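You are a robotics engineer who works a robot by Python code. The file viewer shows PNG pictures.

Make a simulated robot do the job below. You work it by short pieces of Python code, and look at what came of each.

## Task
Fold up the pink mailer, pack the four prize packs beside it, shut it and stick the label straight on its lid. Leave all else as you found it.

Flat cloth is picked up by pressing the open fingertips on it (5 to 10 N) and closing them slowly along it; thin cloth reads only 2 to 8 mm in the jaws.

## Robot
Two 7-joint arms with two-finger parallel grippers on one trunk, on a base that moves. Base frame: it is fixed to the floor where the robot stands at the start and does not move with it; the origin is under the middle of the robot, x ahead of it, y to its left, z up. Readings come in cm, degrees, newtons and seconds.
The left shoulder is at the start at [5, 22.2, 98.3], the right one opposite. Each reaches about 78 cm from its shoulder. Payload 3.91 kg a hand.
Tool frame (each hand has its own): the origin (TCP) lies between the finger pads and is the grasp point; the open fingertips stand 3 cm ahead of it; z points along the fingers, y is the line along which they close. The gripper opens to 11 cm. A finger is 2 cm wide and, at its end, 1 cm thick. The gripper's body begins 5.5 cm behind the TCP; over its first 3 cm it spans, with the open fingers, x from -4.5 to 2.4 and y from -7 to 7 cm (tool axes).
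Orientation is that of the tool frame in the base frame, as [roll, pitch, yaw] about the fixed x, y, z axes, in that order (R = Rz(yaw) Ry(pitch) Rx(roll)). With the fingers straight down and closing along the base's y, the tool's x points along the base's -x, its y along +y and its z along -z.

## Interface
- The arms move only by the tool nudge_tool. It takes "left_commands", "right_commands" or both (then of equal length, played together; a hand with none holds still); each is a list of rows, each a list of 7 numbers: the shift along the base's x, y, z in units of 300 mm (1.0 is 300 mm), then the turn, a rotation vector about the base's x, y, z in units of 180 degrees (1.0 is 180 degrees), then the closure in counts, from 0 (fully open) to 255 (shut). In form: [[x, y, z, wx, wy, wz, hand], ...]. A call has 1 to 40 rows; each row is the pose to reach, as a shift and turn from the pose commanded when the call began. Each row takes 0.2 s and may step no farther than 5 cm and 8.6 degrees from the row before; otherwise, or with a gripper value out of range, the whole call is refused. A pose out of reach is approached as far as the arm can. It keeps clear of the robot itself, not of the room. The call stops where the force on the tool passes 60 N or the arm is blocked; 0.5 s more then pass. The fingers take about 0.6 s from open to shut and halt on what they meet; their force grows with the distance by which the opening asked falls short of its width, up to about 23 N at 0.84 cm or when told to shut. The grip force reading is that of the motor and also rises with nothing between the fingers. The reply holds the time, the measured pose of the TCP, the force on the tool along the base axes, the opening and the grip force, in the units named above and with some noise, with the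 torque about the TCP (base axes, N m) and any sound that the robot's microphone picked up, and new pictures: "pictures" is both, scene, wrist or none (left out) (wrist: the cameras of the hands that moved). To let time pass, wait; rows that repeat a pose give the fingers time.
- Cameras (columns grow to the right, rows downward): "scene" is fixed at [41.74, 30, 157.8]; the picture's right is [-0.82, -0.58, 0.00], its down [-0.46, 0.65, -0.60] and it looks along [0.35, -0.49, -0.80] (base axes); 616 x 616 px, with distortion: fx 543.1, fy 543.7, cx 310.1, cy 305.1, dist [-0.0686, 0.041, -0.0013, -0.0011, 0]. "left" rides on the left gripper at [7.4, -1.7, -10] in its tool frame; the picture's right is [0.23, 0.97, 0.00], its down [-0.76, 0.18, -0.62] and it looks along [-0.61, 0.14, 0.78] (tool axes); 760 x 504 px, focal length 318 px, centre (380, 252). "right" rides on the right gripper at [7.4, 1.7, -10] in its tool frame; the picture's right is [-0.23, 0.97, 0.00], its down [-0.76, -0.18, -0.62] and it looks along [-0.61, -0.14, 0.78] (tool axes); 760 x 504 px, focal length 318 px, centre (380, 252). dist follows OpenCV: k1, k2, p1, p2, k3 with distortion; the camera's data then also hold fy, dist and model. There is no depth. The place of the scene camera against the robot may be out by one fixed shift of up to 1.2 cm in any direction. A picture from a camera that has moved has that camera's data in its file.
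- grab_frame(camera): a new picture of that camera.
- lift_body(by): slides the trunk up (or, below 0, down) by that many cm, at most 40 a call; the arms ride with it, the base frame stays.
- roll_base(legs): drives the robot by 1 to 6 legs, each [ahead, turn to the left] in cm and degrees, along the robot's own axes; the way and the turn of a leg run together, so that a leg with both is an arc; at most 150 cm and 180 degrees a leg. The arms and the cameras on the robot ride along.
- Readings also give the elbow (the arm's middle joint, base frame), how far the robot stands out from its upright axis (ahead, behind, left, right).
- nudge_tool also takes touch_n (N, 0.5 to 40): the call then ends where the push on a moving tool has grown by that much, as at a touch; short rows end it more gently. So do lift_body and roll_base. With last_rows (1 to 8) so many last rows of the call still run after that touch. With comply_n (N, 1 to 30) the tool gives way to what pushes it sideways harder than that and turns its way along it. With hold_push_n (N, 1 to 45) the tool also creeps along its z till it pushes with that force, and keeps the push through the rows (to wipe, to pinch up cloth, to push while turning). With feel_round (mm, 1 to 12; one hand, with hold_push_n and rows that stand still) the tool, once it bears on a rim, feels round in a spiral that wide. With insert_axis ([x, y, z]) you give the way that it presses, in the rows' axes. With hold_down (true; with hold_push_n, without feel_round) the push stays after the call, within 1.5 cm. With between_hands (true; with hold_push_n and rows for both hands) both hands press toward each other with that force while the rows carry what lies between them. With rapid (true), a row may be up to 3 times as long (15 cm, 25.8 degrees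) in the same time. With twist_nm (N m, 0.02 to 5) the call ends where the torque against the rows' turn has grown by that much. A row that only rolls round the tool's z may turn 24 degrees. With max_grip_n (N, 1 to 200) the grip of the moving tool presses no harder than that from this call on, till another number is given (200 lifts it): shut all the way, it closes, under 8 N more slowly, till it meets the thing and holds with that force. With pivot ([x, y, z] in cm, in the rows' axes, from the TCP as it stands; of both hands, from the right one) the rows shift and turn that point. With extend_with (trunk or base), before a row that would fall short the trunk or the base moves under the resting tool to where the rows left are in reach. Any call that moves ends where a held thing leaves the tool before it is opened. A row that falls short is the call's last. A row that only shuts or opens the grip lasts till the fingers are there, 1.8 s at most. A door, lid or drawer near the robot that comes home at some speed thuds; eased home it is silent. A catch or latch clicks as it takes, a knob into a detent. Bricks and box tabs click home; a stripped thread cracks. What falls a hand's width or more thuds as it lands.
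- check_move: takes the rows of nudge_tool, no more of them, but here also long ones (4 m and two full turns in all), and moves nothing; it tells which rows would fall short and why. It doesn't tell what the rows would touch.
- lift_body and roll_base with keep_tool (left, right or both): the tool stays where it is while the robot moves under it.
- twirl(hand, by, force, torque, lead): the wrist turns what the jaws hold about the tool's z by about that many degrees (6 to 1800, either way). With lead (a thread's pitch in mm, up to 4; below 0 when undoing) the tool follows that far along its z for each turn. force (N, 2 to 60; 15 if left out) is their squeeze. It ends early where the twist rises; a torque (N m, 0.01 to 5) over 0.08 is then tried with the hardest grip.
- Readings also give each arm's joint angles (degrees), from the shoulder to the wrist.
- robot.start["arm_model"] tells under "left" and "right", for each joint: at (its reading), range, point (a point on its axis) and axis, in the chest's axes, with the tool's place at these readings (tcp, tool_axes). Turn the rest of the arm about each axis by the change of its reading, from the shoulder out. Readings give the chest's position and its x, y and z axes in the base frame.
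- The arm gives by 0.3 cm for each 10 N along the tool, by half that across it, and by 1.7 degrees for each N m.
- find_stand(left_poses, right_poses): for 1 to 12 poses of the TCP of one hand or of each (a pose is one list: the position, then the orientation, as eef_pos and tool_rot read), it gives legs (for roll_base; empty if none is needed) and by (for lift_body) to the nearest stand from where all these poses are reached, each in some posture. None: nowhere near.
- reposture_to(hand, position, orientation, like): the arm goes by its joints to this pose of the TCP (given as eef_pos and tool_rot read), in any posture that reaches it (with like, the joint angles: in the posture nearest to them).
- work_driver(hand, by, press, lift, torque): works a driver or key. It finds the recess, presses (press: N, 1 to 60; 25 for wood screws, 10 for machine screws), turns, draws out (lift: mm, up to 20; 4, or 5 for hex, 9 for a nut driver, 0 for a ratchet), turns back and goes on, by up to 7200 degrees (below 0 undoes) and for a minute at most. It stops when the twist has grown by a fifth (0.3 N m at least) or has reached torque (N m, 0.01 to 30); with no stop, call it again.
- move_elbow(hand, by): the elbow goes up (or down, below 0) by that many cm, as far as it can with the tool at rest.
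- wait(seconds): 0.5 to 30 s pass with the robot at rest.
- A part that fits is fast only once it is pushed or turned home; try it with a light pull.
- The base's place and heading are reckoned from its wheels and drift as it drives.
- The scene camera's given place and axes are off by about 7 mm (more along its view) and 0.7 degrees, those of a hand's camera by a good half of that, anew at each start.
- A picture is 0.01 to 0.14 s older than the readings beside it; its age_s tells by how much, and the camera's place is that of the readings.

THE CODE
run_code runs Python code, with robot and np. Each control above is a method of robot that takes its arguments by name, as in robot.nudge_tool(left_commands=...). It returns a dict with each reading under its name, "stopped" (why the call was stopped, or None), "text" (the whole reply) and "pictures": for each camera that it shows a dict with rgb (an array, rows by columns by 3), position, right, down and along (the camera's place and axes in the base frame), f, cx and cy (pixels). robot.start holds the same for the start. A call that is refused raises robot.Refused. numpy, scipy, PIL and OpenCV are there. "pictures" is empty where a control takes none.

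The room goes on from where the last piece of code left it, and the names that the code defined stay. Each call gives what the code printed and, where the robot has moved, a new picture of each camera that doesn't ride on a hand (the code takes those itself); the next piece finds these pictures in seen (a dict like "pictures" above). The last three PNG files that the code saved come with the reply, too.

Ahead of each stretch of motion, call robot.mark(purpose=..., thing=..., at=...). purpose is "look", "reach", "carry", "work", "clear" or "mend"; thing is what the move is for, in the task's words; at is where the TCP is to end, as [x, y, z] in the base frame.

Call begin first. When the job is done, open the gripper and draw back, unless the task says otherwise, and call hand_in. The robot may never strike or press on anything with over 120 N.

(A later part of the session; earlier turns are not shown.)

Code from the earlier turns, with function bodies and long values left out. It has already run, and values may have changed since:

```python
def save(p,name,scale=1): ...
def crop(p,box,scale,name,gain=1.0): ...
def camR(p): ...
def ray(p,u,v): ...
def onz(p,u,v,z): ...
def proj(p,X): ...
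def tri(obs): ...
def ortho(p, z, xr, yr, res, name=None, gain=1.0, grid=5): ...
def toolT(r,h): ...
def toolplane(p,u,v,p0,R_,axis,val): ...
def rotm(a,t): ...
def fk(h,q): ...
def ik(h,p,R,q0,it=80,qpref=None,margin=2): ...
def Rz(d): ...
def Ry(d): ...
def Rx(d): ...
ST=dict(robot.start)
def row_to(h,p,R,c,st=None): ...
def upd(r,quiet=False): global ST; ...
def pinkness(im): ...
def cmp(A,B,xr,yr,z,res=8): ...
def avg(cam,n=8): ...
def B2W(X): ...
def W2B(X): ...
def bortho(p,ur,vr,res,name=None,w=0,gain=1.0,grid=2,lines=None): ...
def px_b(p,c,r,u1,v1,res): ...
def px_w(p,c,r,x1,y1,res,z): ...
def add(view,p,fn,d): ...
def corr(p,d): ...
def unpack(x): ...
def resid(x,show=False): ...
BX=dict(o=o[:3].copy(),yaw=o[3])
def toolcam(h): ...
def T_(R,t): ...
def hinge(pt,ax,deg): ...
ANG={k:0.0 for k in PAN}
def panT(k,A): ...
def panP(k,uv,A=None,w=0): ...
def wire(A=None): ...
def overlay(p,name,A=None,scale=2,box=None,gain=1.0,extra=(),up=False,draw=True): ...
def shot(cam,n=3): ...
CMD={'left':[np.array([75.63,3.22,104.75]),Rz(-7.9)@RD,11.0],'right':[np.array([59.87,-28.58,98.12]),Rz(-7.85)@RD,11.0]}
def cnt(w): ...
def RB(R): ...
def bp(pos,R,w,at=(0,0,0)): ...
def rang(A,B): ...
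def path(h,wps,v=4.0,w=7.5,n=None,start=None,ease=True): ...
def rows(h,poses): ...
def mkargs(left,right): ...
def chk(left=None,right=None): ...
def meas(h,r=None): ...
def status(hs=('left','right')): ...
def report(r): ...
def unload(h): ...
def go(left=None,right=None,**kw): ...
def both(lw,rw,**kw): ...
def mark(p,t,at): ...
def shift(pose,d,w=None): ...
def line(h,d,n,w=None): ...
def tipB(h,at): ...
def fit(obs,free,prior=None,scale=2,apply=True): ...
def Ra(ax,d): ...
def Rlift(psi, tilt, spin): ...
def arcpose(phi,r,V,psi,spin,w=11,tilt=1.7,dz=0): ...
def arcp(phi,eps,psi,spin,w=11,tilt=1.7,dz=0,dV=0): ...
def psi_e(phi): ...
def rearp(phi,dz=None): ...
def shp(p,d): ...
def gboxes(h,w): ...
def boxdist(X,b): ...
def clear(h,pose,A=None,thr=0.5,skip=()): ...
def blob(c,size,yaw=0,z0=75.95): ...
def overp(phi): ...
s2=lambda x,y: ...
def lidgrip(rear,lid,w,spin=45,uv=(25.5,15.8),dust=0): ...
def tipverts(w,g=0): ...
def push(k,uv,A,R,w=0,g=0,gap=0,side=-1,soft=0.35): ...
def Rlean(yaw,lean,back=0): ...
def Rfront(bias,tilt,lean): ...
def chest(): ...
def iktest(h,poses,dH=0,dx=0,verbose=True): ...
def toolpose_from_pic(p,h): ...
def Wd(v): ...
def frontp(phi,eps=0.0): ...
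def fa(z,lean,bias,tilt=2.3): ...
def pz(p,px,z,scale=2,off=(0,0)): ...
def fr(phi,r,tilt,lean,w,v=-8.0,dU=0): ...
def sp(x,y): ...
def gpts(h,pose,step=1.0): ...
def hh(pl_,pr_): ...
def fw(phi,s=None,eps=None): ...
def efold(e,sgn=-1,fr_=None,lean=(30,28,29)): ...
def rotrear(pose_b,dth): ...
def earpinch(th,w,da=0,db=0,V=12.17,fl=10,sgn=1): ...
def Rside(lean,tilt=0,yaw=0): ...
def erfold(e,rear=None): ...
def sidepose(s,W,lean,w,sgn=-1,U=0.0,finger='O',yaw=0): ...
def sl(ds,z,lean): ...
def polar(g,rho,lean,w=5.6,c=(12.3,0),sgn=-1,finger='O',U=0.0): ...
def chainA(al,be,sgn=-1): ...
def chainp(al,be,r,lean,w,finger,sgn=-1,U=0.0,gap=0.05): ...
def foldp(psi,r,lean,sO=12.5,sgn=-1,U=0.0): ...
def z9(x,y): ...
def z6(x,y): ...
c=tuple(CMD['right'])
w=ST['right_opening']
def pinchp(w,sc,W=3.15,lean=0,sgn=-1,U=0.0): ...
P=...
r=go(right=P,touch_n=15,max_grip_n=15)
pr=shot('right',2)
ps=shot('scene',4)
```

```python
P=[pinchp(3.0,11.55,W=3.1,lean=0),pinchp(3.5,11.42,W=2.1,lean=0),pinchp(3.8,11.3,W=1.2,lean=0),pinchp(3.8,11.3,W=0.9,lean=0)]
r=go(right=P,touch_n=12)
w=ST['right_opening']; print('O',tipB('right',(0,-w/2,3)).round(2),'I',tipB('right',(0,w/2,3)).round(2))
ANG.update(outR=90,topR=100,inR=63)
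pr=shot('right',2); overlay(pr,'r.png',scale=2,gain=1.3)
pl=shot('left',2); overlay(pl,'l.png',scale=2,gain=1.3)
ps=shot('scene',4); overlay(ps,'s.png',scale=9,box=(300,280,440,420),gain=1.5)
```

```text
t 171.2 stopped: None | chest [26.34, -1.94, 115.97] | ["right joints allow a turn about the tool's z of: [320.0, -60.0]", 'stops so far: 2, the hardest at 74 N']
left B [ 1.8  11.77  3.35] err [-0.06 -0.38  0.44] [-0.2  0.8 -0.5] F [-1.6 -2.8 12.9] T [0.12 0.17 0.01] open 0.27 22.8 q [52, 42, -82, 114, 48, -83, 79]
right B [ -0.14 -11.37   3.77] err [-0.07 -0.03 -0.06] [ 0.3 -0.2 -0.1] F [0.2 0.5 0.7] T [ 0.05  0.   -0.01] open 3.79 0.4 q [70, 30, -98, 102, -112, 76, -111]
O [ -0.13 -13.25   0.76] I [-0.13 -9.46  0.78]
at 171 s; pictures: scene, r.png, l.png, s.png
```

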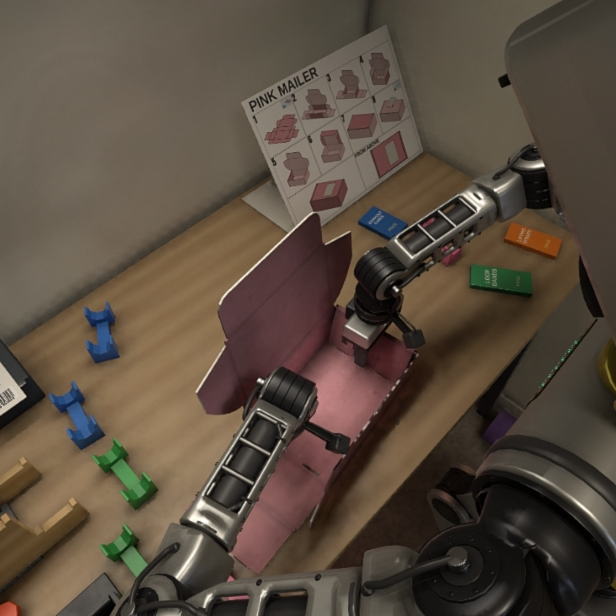

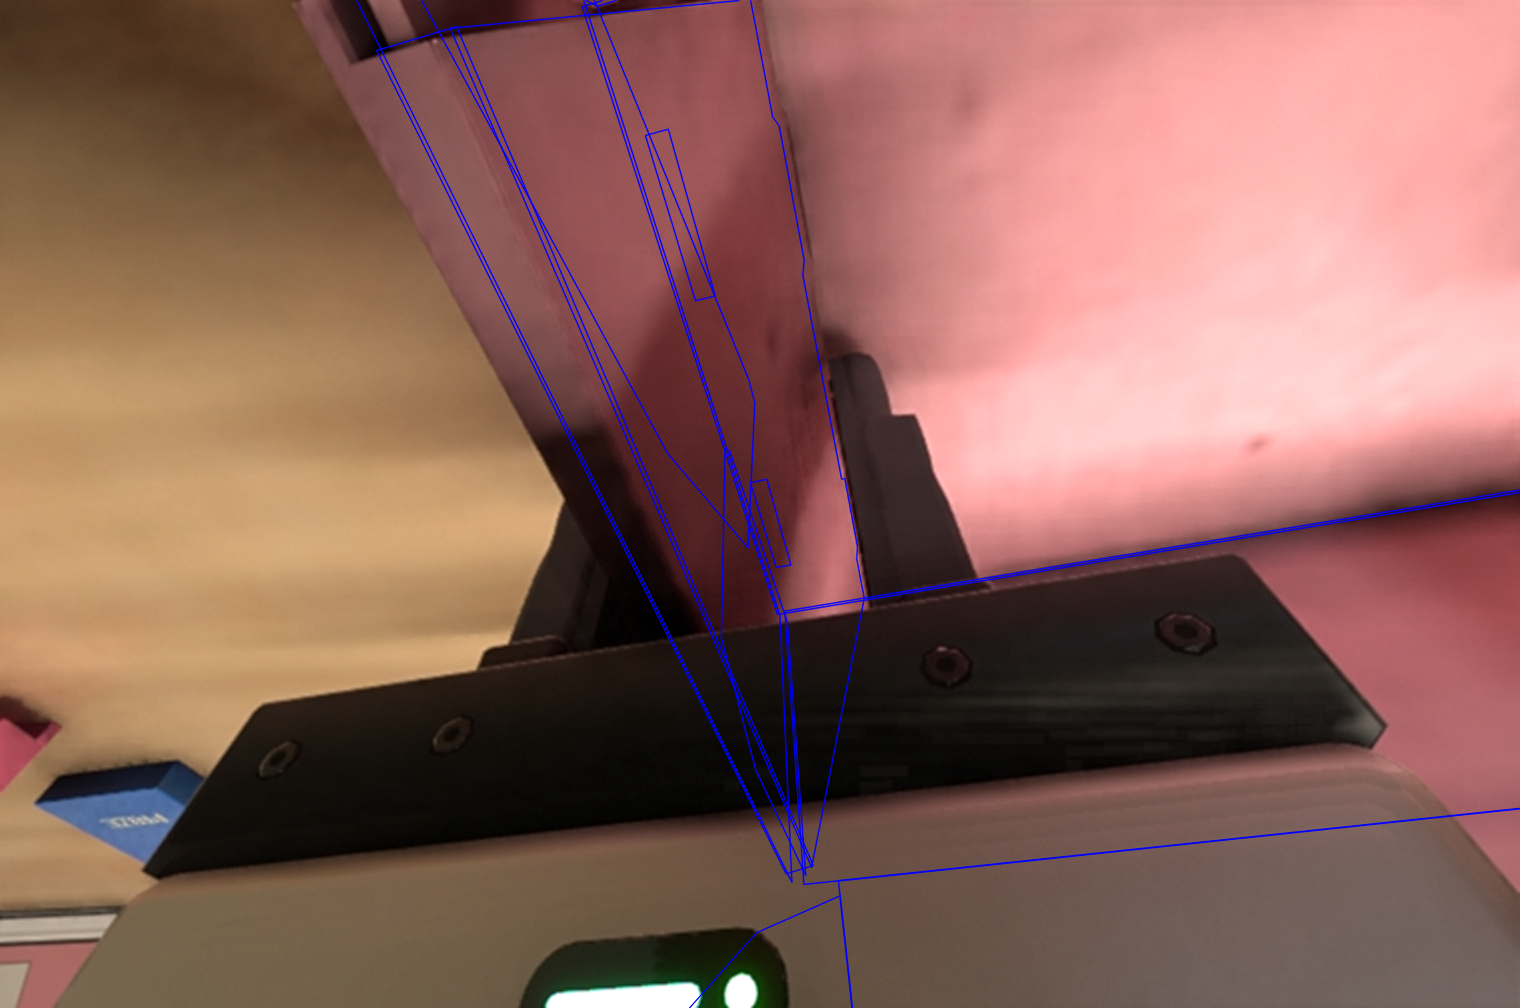

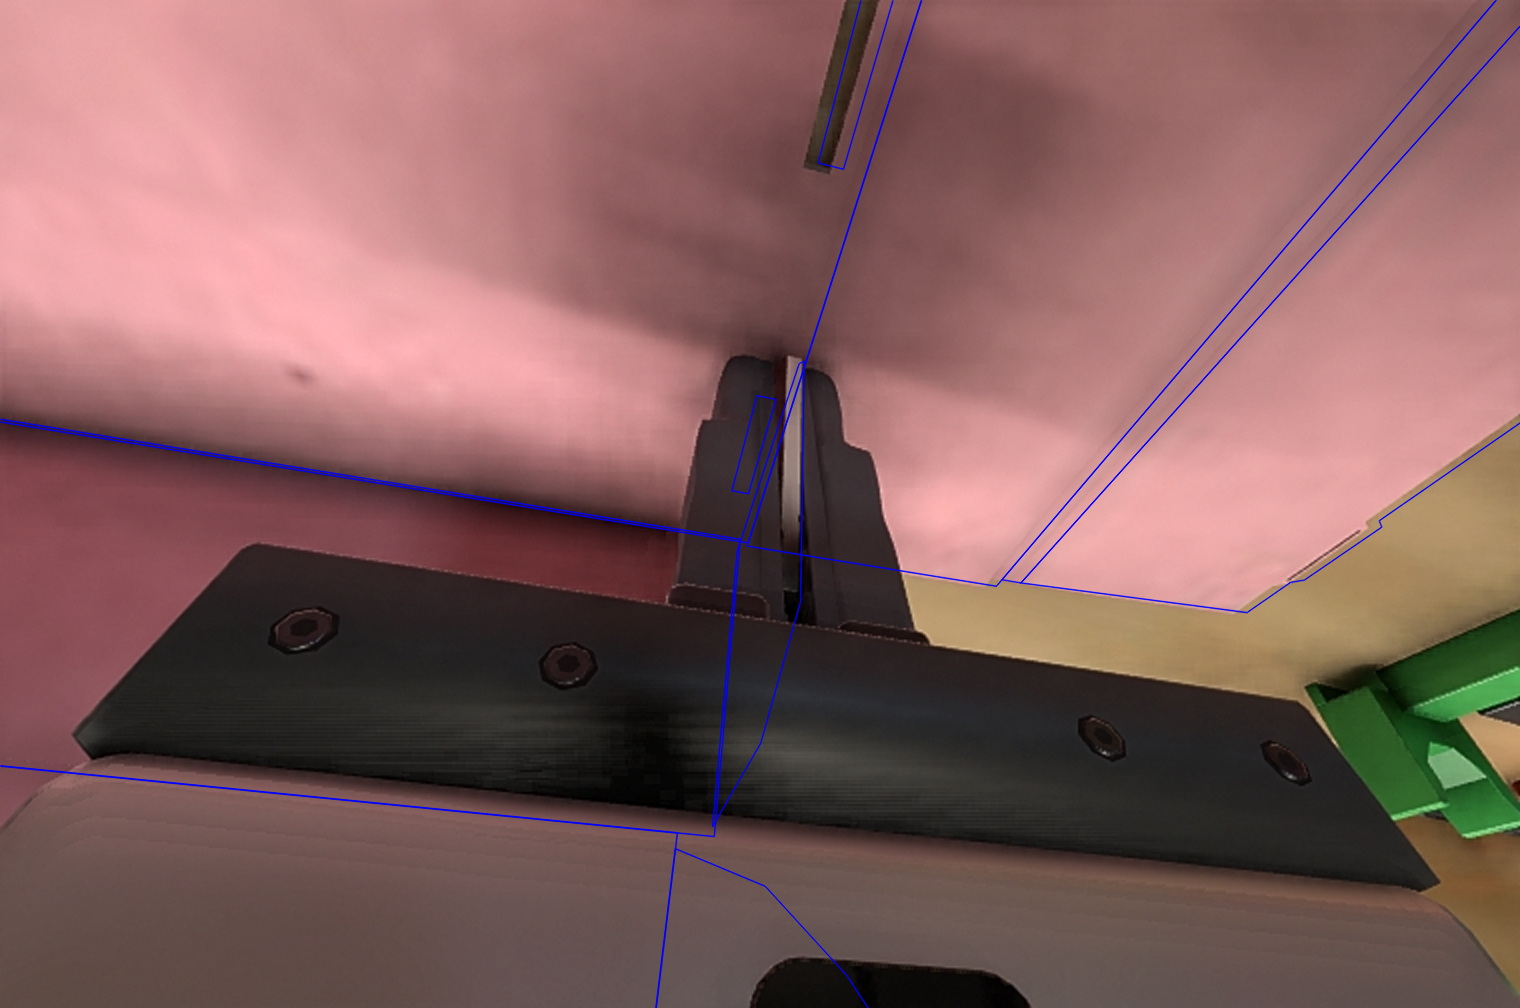

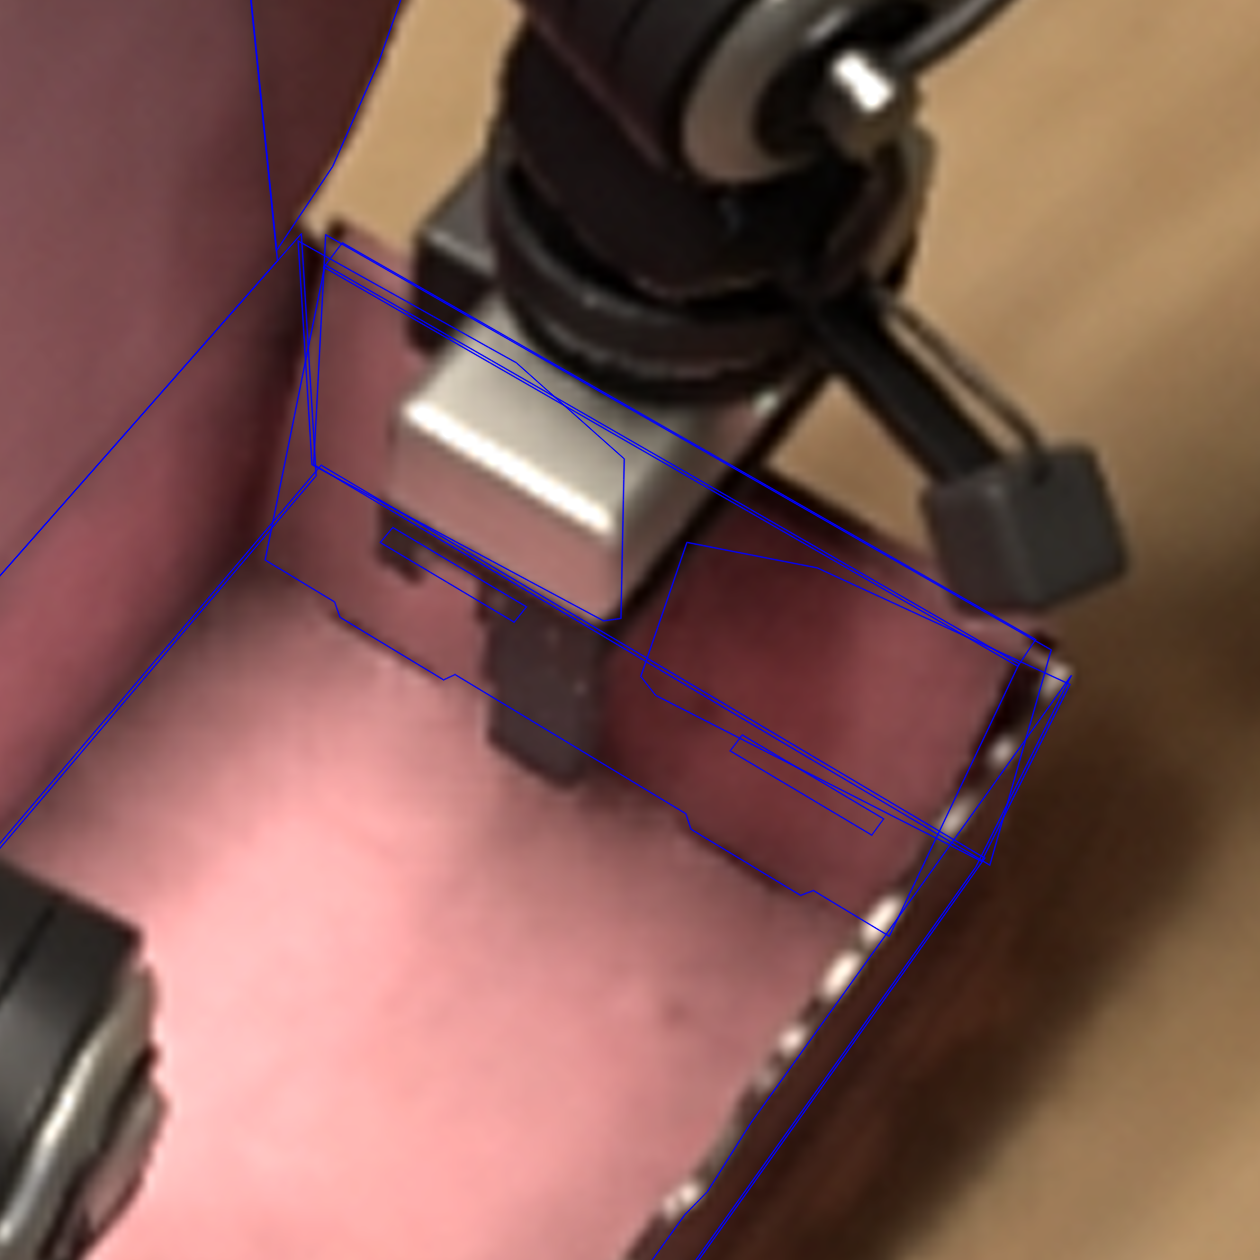

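```python
BX['o']=BX['o']+Rz(BX['yaw'])@np.array([0,-0.25,0])
P=[pinchp(3.0,11.12,W=0.9,lean=0.5),pinchp(2.3,11.4,W=1.0,lean=1.5),pinchp(1.6,11.65,W=1.05,lean=1.5),pinchp(0.8,11.8,W=1.1,lean=0.8),pinchp(0,11.85,W=1.1,lean=0),pinchp(0,11.85,W=1.1,lean=0)]
r=go(right=P,touch_n=20,max_grip_n=200); print(r['text'].split('\n')[-3:])
w=ST['right_opening']; print('O',tipB('right',(0,-w/2,3)).round(2),'I',tipB('right',(0,w/2,3)).round(2))
ANG.update(chainA(90,180))
pr=shot('right',2); overlay(pr,'r.png',scale=2,gain=1.3,draw=False)
ps=shot('scene',4); overlay(ps,'s.png',scale=9,box=(300,280,440,420),gain=1.5,draw=False)
```

```text
t 172.9 stopped: None | chest [26.34, -1.94, 115.97] | ["right joints allow a turn about the tool's z of: [320.0, -60.0]", 'stops so far: 2, the hardest at 74 N']
left B [ 1.82 12.07  3.35] err [-0.04 -0.33  0.44] [-0.3  1.  -0.3] F [-1.1 -1.6 12.9] T [-0.02  0.18  0.02] open 0.27 23.2 q [52, 42, -82, 114, 48, -83, 79]
right B [  0.06 -12.03   4.03] err [ 0.06 -0.18 -0.07] [-0.1 -0.1 -0.1] F [-1.5 -1.2 -1. ] T [-0.19  0.01 -0.03] open 0.9 22.0 q [70, 31, -98, 103, -112, 76, -112]
['chest position: [26.34, -1.94, 115.97]', 'chest axes: [[0.9906, -0.1366, 0.0008], [0.1366, 0.9906, 0.0005], [-0.0009, -0.0004, 1.0]]', 'stops so far: 2, the hardest at 74 N']
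O [  0.07 -12.48   1.03] I [  0.07 -11.58   1.03]
at 173 s; pictures: scene, r.png, s.png
```

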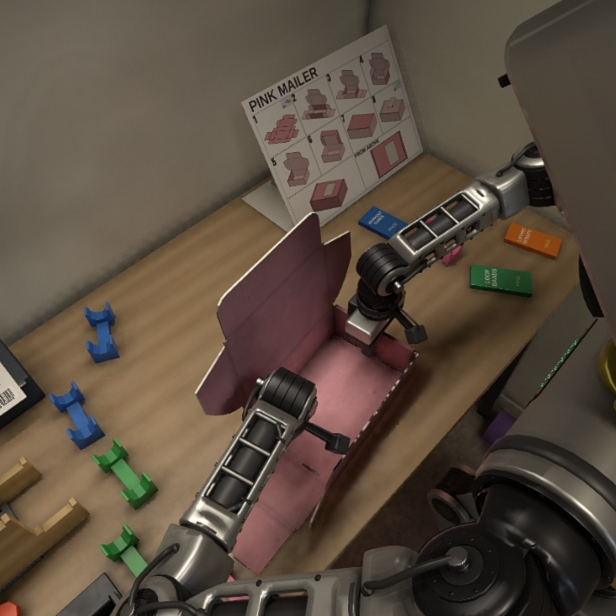

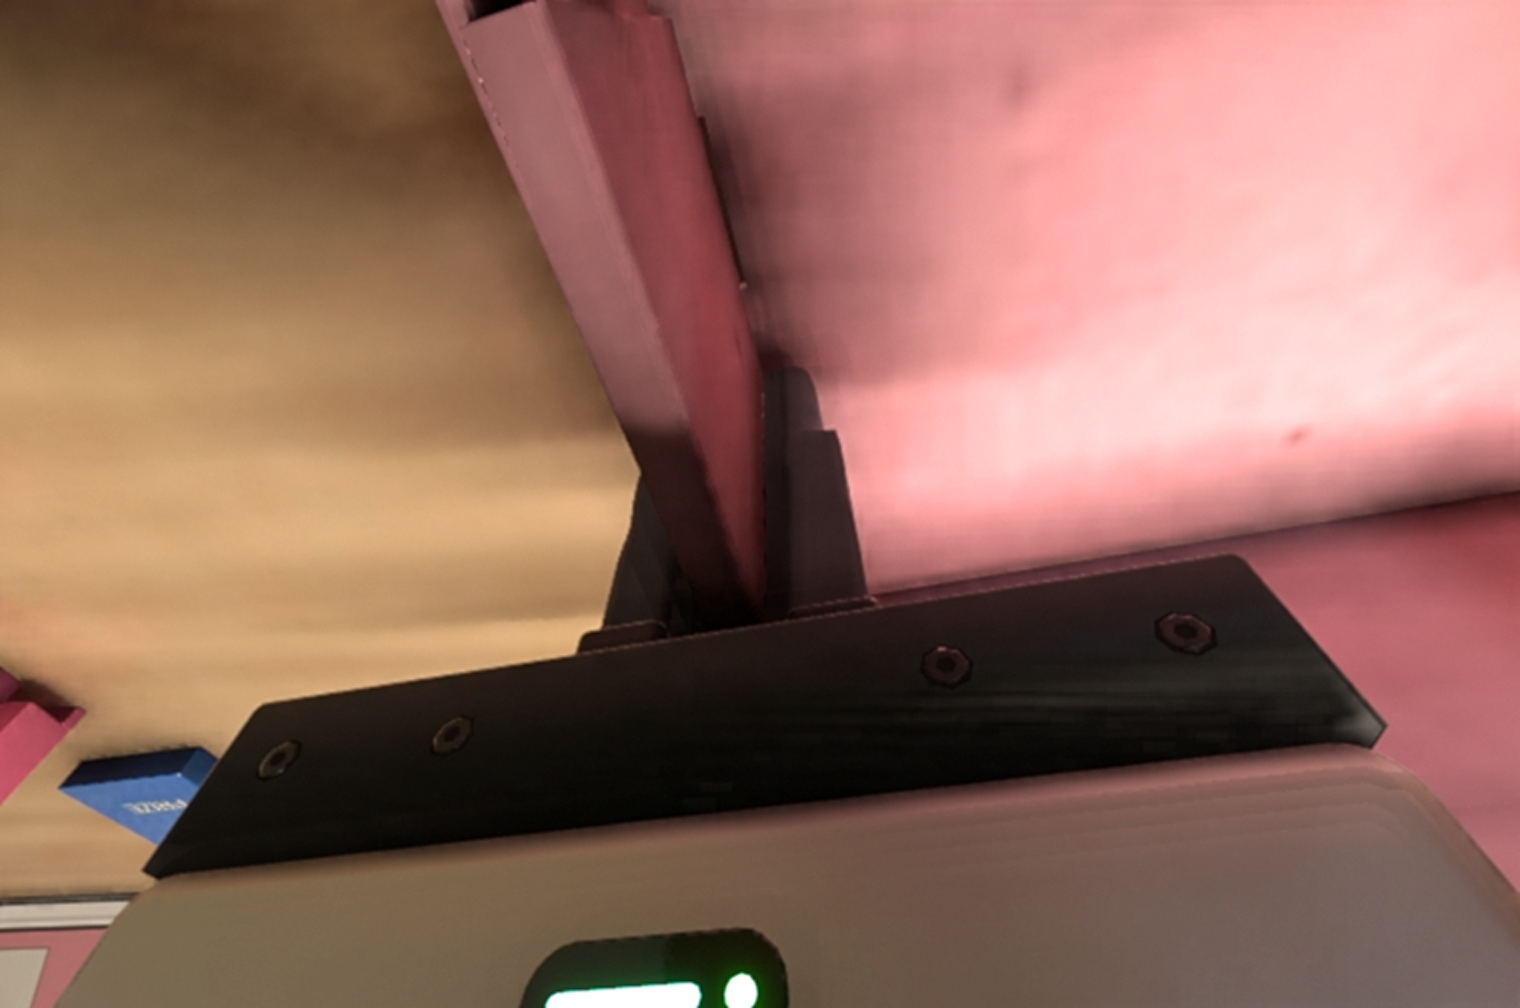

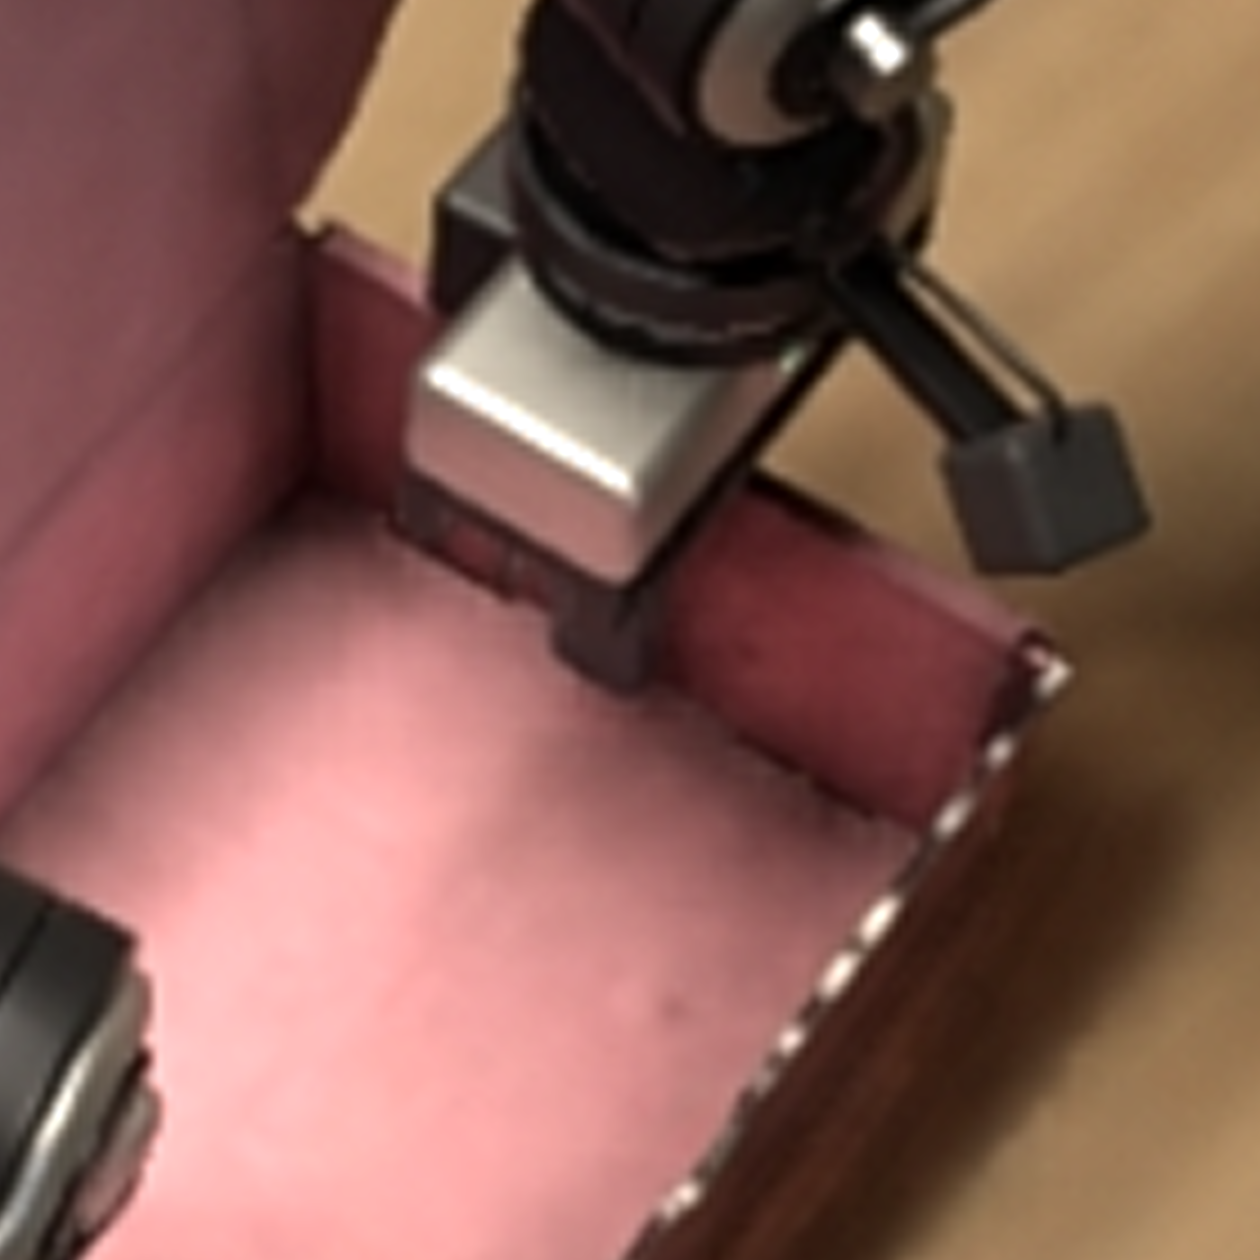

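```python
c=tuple(CMD['right'])
r=go(right=[c]*4,hold_push_n=24); print(r['text'].split('\n')[-3:])
w=ST['right_opening']; print('O',tipB('right',(0,-w/2,3)).round(2),'I',tipB('right',(0,w/2,3)).round(2))
pr=shot('right',2); overlay(pr,'r.png',scale=2,gain=1.3,draw=False)
```

```text
t 173.8 stopped: None | chest [26.37, -1.89, 115.96] | ["right joints allow a turn about the tool's z of: [320.0, -60.0]", 'heard: click, click', 'stops so far: 2, the hardest at 74 N']
left B [ 1.82 12.07  3.35] err [-0.04 -0.33  0.44] [-0.1  0.9 -0.3] F [ 1.5 -1.3 11.9] T [0.1  0.29 0.03] open 0.27 23.5 q [52, 42, -82, 114, 48, -83, 79]
right B [  0.1  -11.81   3.61] err [-0.08 -0.1   0.66] [-0.3 -0.5 -0. ] F [-5.4 -6.8 22.1] T [-0.21  0.13  0.06] open 0.94 22.4 q [70, 31, -98, 102, -112, 76, -113]
['chest axes: [[0.9906, -0.1367, 0.0023], [0.1367, 0.9906, 0.0006], [-0.0024, -0.0003, 1.0]]', 'heard: click, click', 'stops so far: 2, the hardest at 74 N']
O [  0.13 -12.29   0.61] I [  0.13 -11.35   0.61]
at 174 s; pictures: scene, r.png
```

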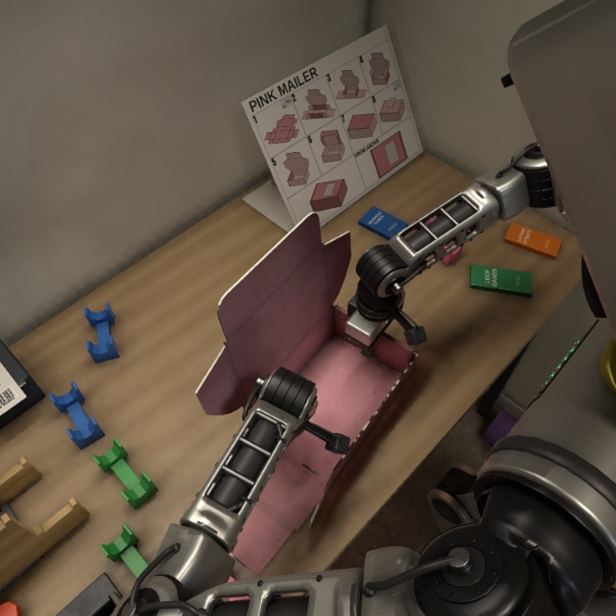

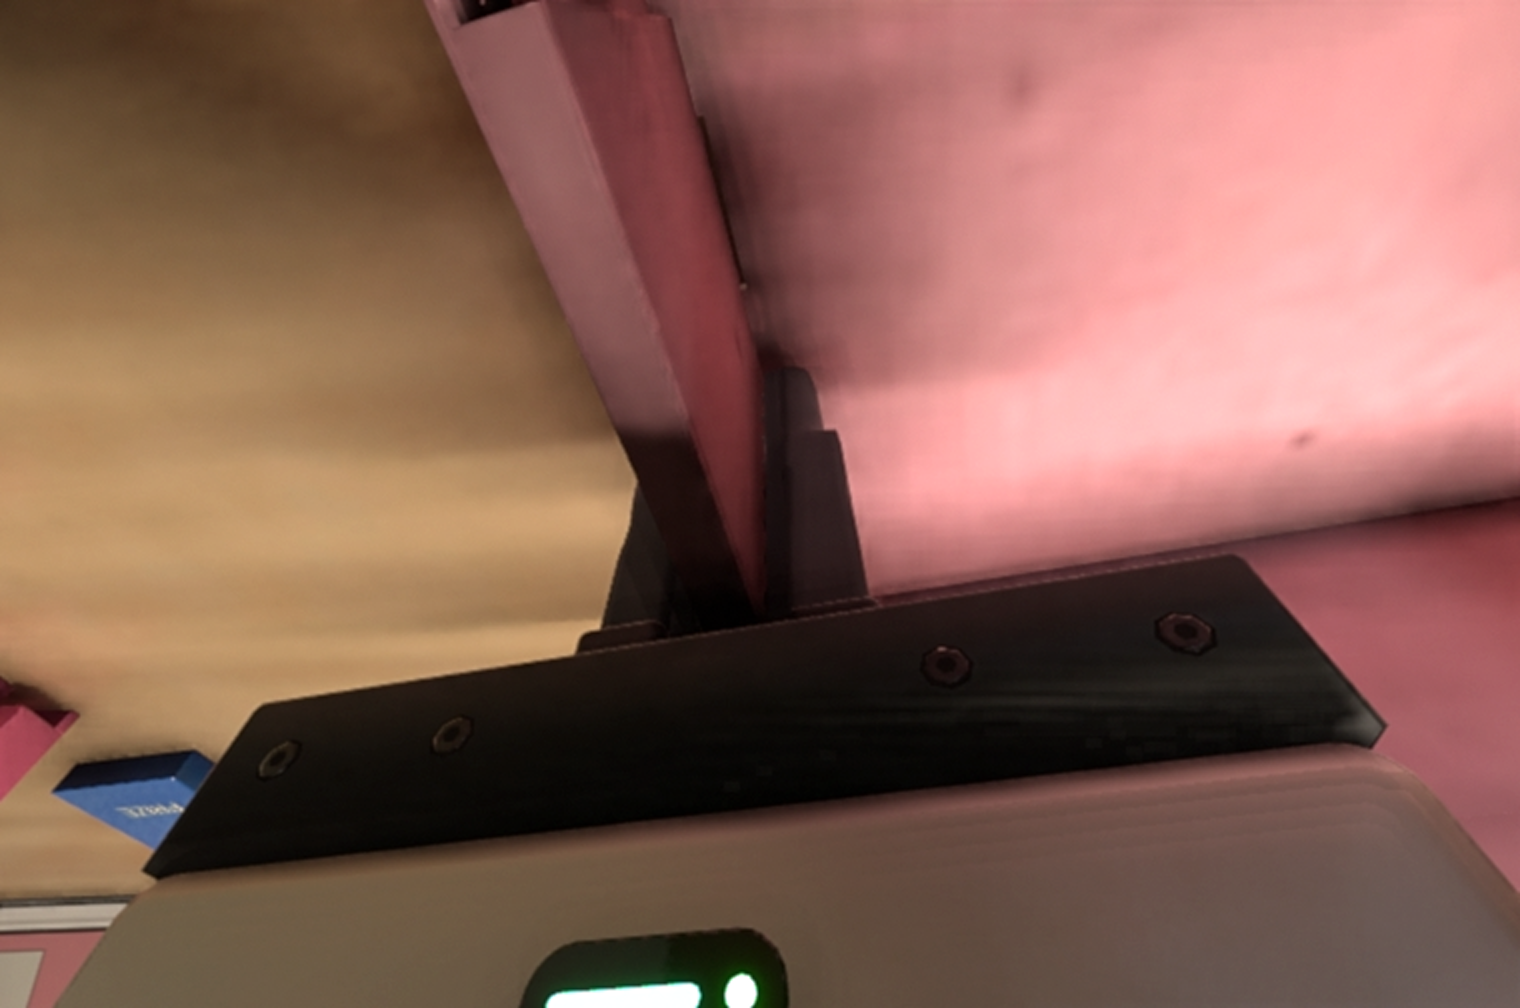

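```python
ANG.update(chainA(90,180)); ANG.update(efR=90,erR=90,front=86,rear=85.5,efL=-10)
def eflfold(e):
    A=dict(ANG,efL=e,front=ANG['front']+np.interp(e,[-10,20,90,150],[0,2,0,-1]))
    R=Rside(-np.interp(e,[-10,90,165],[20,20,16]),np.interp(e,[-10,45,110,165],[10,8,0,-2]),0)
    uv=(-7.85-np.interp(e,[0,60,120,165],[1.7,1.8,2.6,3.2]),12.05+np.interp(e,[0,45,90,165],[6.2,5.9,5.4,5.4]))
    return push('efL',uv,A,R,w=0,g=0,soft=0.25,gap=0.1),A
for e in (-10,10,20,40,60,80,100,120,135,150,161):
    q,A=eflfold(e); print(e,W2B(q[0]).round(1),hh(q,CMD['right']),clear('left',q,A,thr=0.8,skip=('efL',)))
q0=eflfold(-10)[0]; c=tuple(CMD['left'])
up=shift(c,[0,0,0.9],2.4)
wp=[bp([-2.0,12.6,2.3],Rside(-5,10),2.4,at=(0,0,3)),bp([-4.6,18.0,2.8],Rside(-12,10),0.3,at=(0,0,3)),bp([-8.3,22.2,2.8],Rside(-15,10),0,at=(0,0,3)),shift(q0,[-1.7,2.6,0.8]),shift(q0,[-0.9,0,0])]
P=[shift(c,[0,0,0.4],2.0),up]+path('left',wp,v=3.2,start=up)
for q in P: print(W2B(q[0]).round(1),round(q[2],1),clear('left',q,thr=0.7))
chk(left=P+[eflfold(e)[0] for e in (0,20,40,60,80,100,120,135,150,161)]); o=iktest('left',[P[-1],eflfold(90)[0],eflfold(161)[0],sidepose(28.9,0,2.6,7.5,1,U=0.8),polar(86,12.7,30,sgn=1),foldp(100,4.5,10,sgn=1)])
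```

```text
-10 [-10.8  18.7   4.3] (21.9, 'body2') 
10 [-8.5 19.6  4.2] (22.6, 'body2') 
20 [-7.5 19.5  4.1] (22.4, 'body2') 
40 [-5.6 18.5  4.2] (21.3, 'body2') 
60 [-4.3 16.9  4.4] (19.7, 'body') 
80 [-3.3 15.1  4.8] (17.9, 'body') 
100 [-2.2 13.2  5.2] (15.9, 'body') 
120 [-2.4 11.3  5.5] (13.9, 'body') 
135 [-3.1 10.1  5.6] (12.5, 'body2') 
150 [-4.2  9.1  5.8] (11.5, 'body') 
161 [-5.1  8.5  5.9] (10.8, 'body') 
[ 1.9 12.4  3.3] 2.0 f-/base:0.3 f-/erL:0.7 f-b/erL:0.7 f+/outL:0.3 f+/table:0.3 f-/table:0.3
[ 1.9 12.4  3.8] 2.4 
[ 0.3 12.4  4.4] 2.4 
[-2.1 12.8  5.2] 2.4 
[-3.6 14.5  5.5] 1.7 
[-4.8 17.9  5.7] 0.4 
[-6.5 20.9  5.7] 0.1 
[-8.6 22.9  5.7] 0.0 
[-11.9  22.    5.3] 0.0 
[-12.3  20.1   4.8] 0.0 
[-11.7  18.7   4.3] 0.0 
check: every row is in reach
([34, 76, -86, 141, 32, -50, 87], np.float64(0.3), np.float64(0.4), [-20, 51, 32])
([49, 60, -81, 124, 62, -59, 72], np.float64(0.0), np.float64(0.0), [-13, 47, 29])
([51, 47, -82, 124, 61, -71, 82], np.float64(0.0), np.float64(0.0), [-10, 42, 27])
([53, 66, -83, 115, 66, -70, 59], np.float64(0.0), np.float64(0.0), [-15, 49, 32])
([60, 64, -71, 126, 87, -63, 65], np.float64(0.0), np.float64(0.0), [-13, 48, 33])
([62, 47, -82, 119, 69, -78, 79], np.float64(0.0), np.float64(0.0), [-7, 42, 30])
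at 174 s; pictures: scene
```

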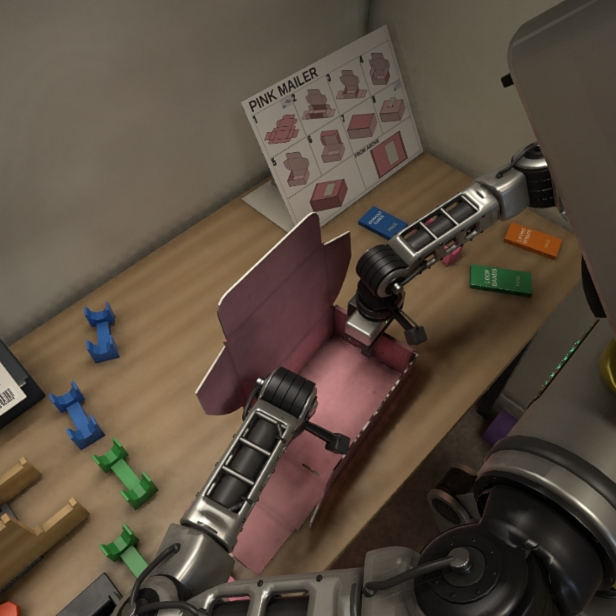

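```python
mark('reach','front left ear of the mailer',P[-1][0])
r=go(left=P)
pl=shot('left',2); overlay(pl,'l.png',scale=2,gain=1.3)
pr=shot('right',2); overlay(pr,'r.png',scale=2,gain=1.3)
ps=shot('scene',3); overlay(ps,'s.png',scale=3,box=(120,190,540,616),gain=1.2)
```

```text
t 176.4 stopped: None | chest [26.4, -1.83, 115.84] | ["left joints allow a turn about the tool's z of: [280.0, -90.0]", 'stops so far: 2, the hardest at 74 N']
left B [-11.71  18.56   4.1 ] err [-0.03 -0.05 -0.12] [ 0.   1.  -0.7] F [ 0.3  0.7 -1. ] T [-0.02  0.03 -0.02] open 0.0 18.6 q [31, 75, -82, 141, 34, -52, 85]
right B [  0.17 -11.72   3.87] err [-0.01 -0.01  0.92] [ 0.2 -0.5  0.1] F [-3.6 -2.4 20.1] T [-0.17  0.13  0.04] open 0.93 22.4 q [70, 31, -98, 102, -112, 76, -113]
at 176 s; pictures: scene, l.png, r.png, s.png
```

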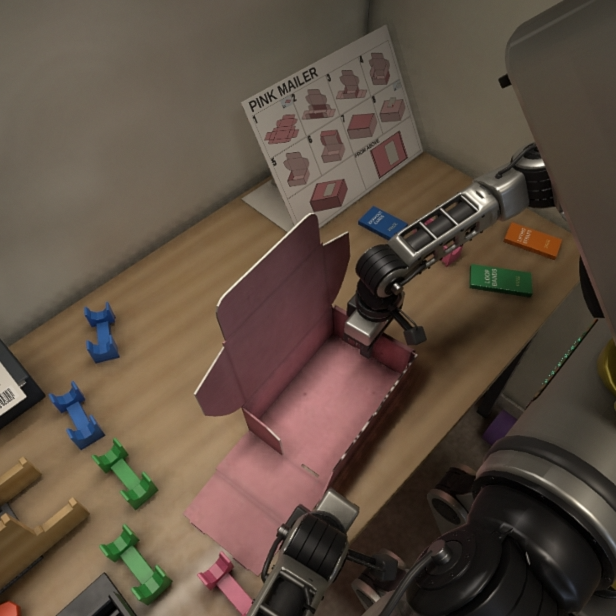

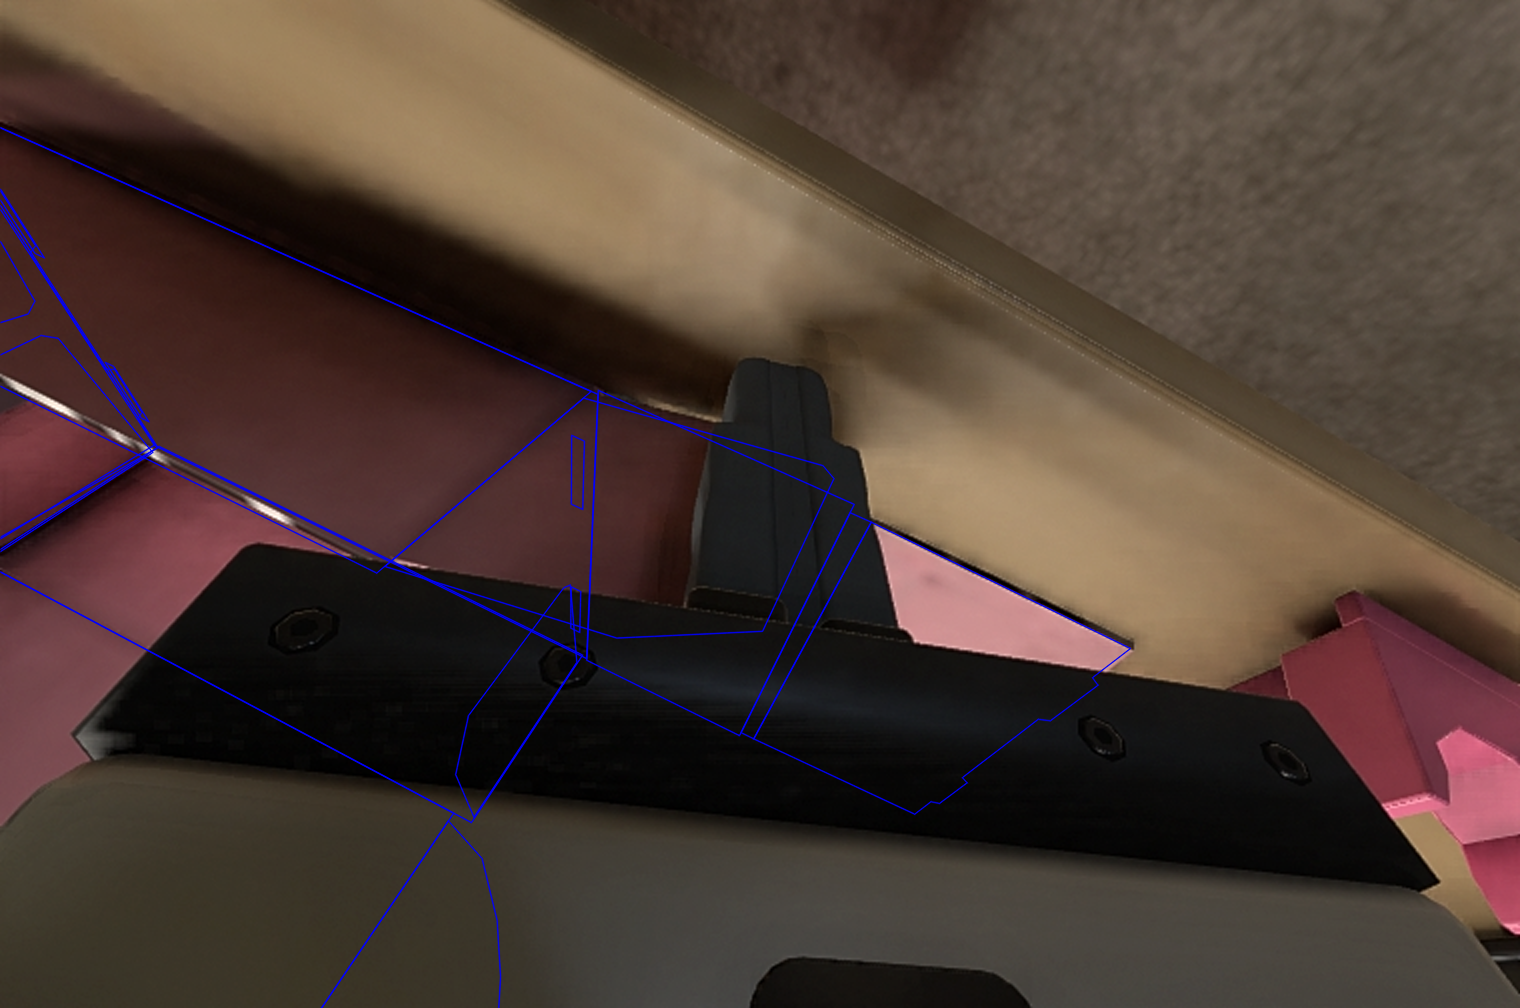

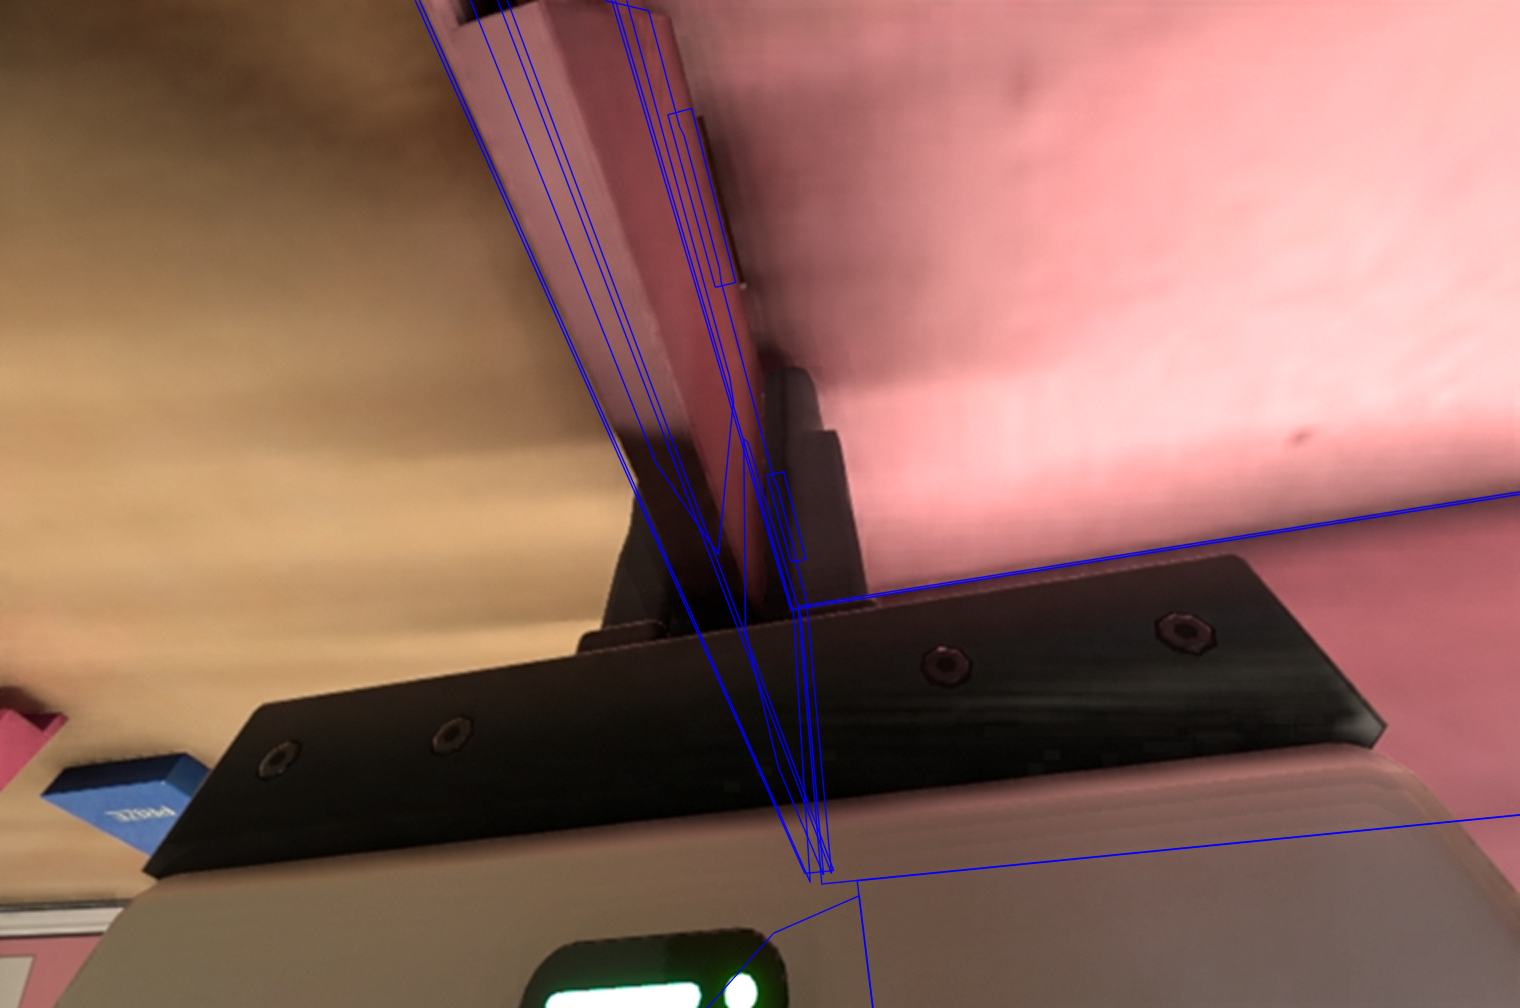

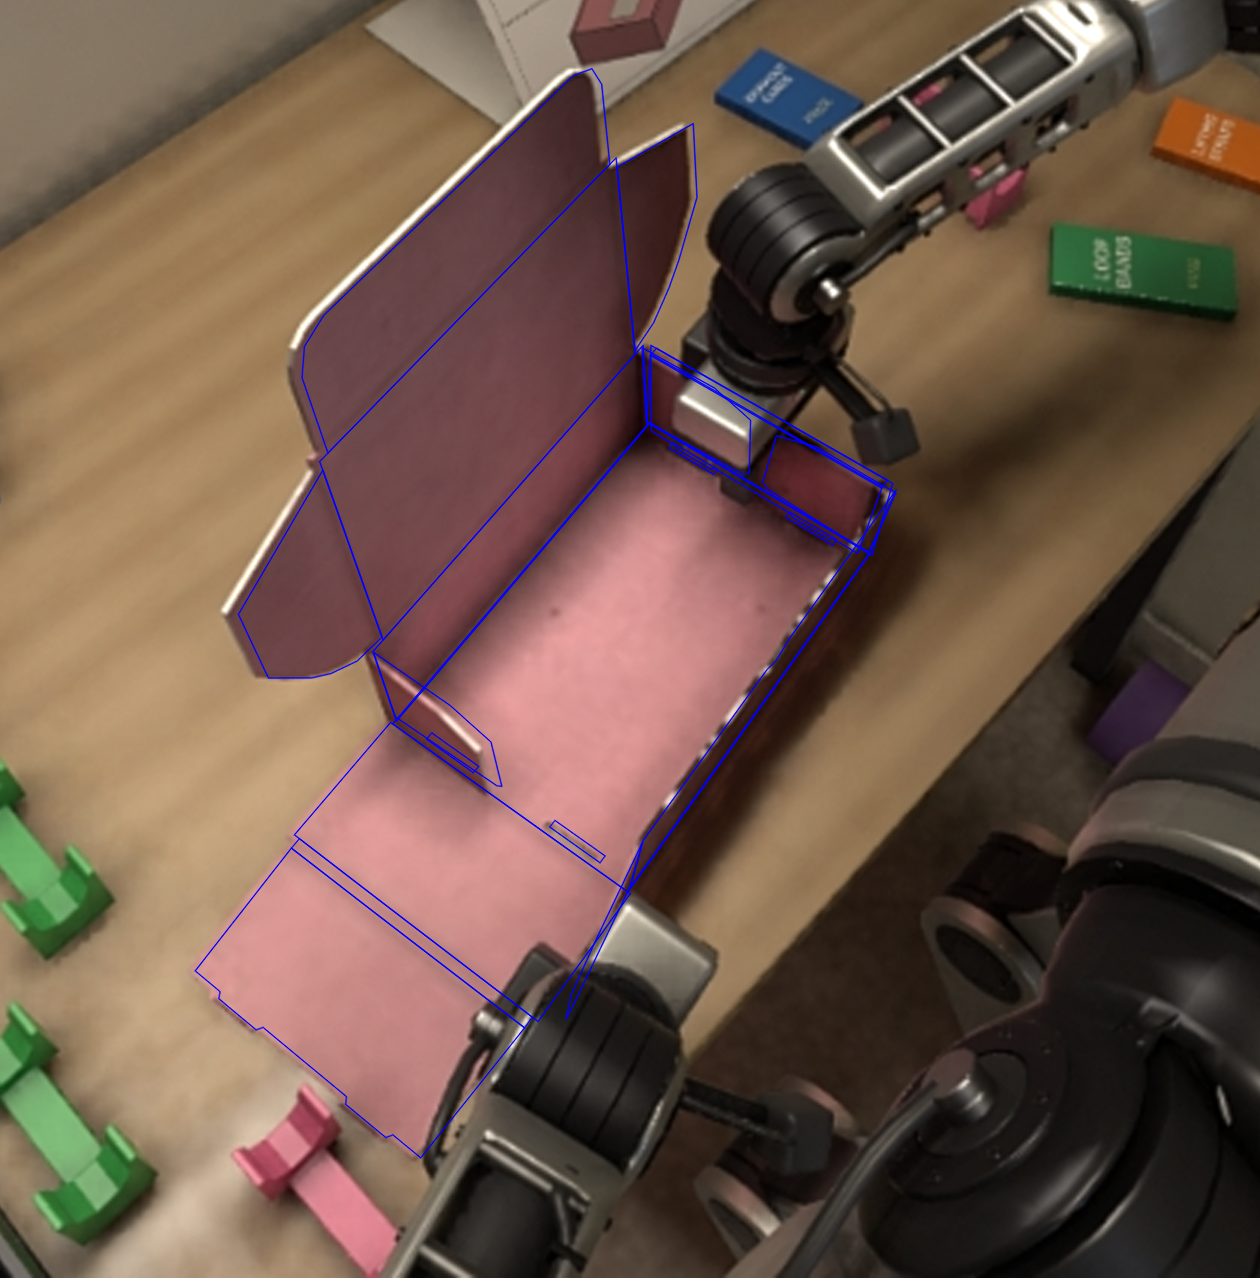

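```python
CMD['left'][1]=meas('left')[1]
def sq(x,y): return (x+120*3,y+190*3)
obs=[(pl,'inL',(-7.3,28.41),(1132,648)),(pr,'base',(-5.6,-11.45),(704,117)),(pr,'base',(-2.7,-11.45),(746,285)),(ps,'inL',(7.3,28.41),sq(192,971),3),(ps,'base',(-2.7,11.9),sq(546,825),3),(ps,'dustL',(28.07,18.08),sq(226,612),3),(ps,'dustR',(28.07,-18.08),sq(686,126),3),(ps,'erL',(13.9,19.5),sq(481,751),3)]
fit(obs,['u','v','yaw','rear','erL'],prior={'yaw':0.5})
PE=[eflfold(e)[0] for e in (-10,4,18,33,48,63,78,93,108,122,135,146,155,161)]
mark('work','front left ear of the mailer',PE[-1][0])
r=go(left=PE,touch_n=5)
ANG['efL']=161
pl=shot('left',2); overlay(pl,'l.png',scale=2,gain=1.4)
```

```text
fit {'u': 0.08, 'v': 0.17, 'yaw': -0.02, 'rear': 84.69, 'erL': 86.01} res [1.0, 2.2, 0.2, 2.8, -1.9, -4.1, -0.3, 0.3, 0.8, 1.6, 1.1, 0.1, -0.1, -1.2, -0.7, -0.7]
t 184.5 stopped: None | chest [26.4, -1.82, 115.85] | ["left joints allow a turn about the tool's z of: [280.0, -130.0]", 'stops so far: 2, the hardest at 74 N']
left B [-5.24  8.63  5.8 ] err [-0.1   0.07 -0.08] [ 0.  -0.2  0. ] F [0.  0.  0.4] T [ 0.02 -0.04  0.  ] open 0.0 18.3 q [51, 48, -82, 124, 60, -71, 82]
right B [  0.12 -11.88   3.87] err [ 0.01 -0.    0.92] [ 0.3 -0.5 -0. ] F [-2.4 -2.7 20.1] T [-0.15  0.07 -0.03] open 0.93 21.7 q [70, 31, -98, 102, -112, 76, -113]
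at 185 s; pictures: scene, l.png
```

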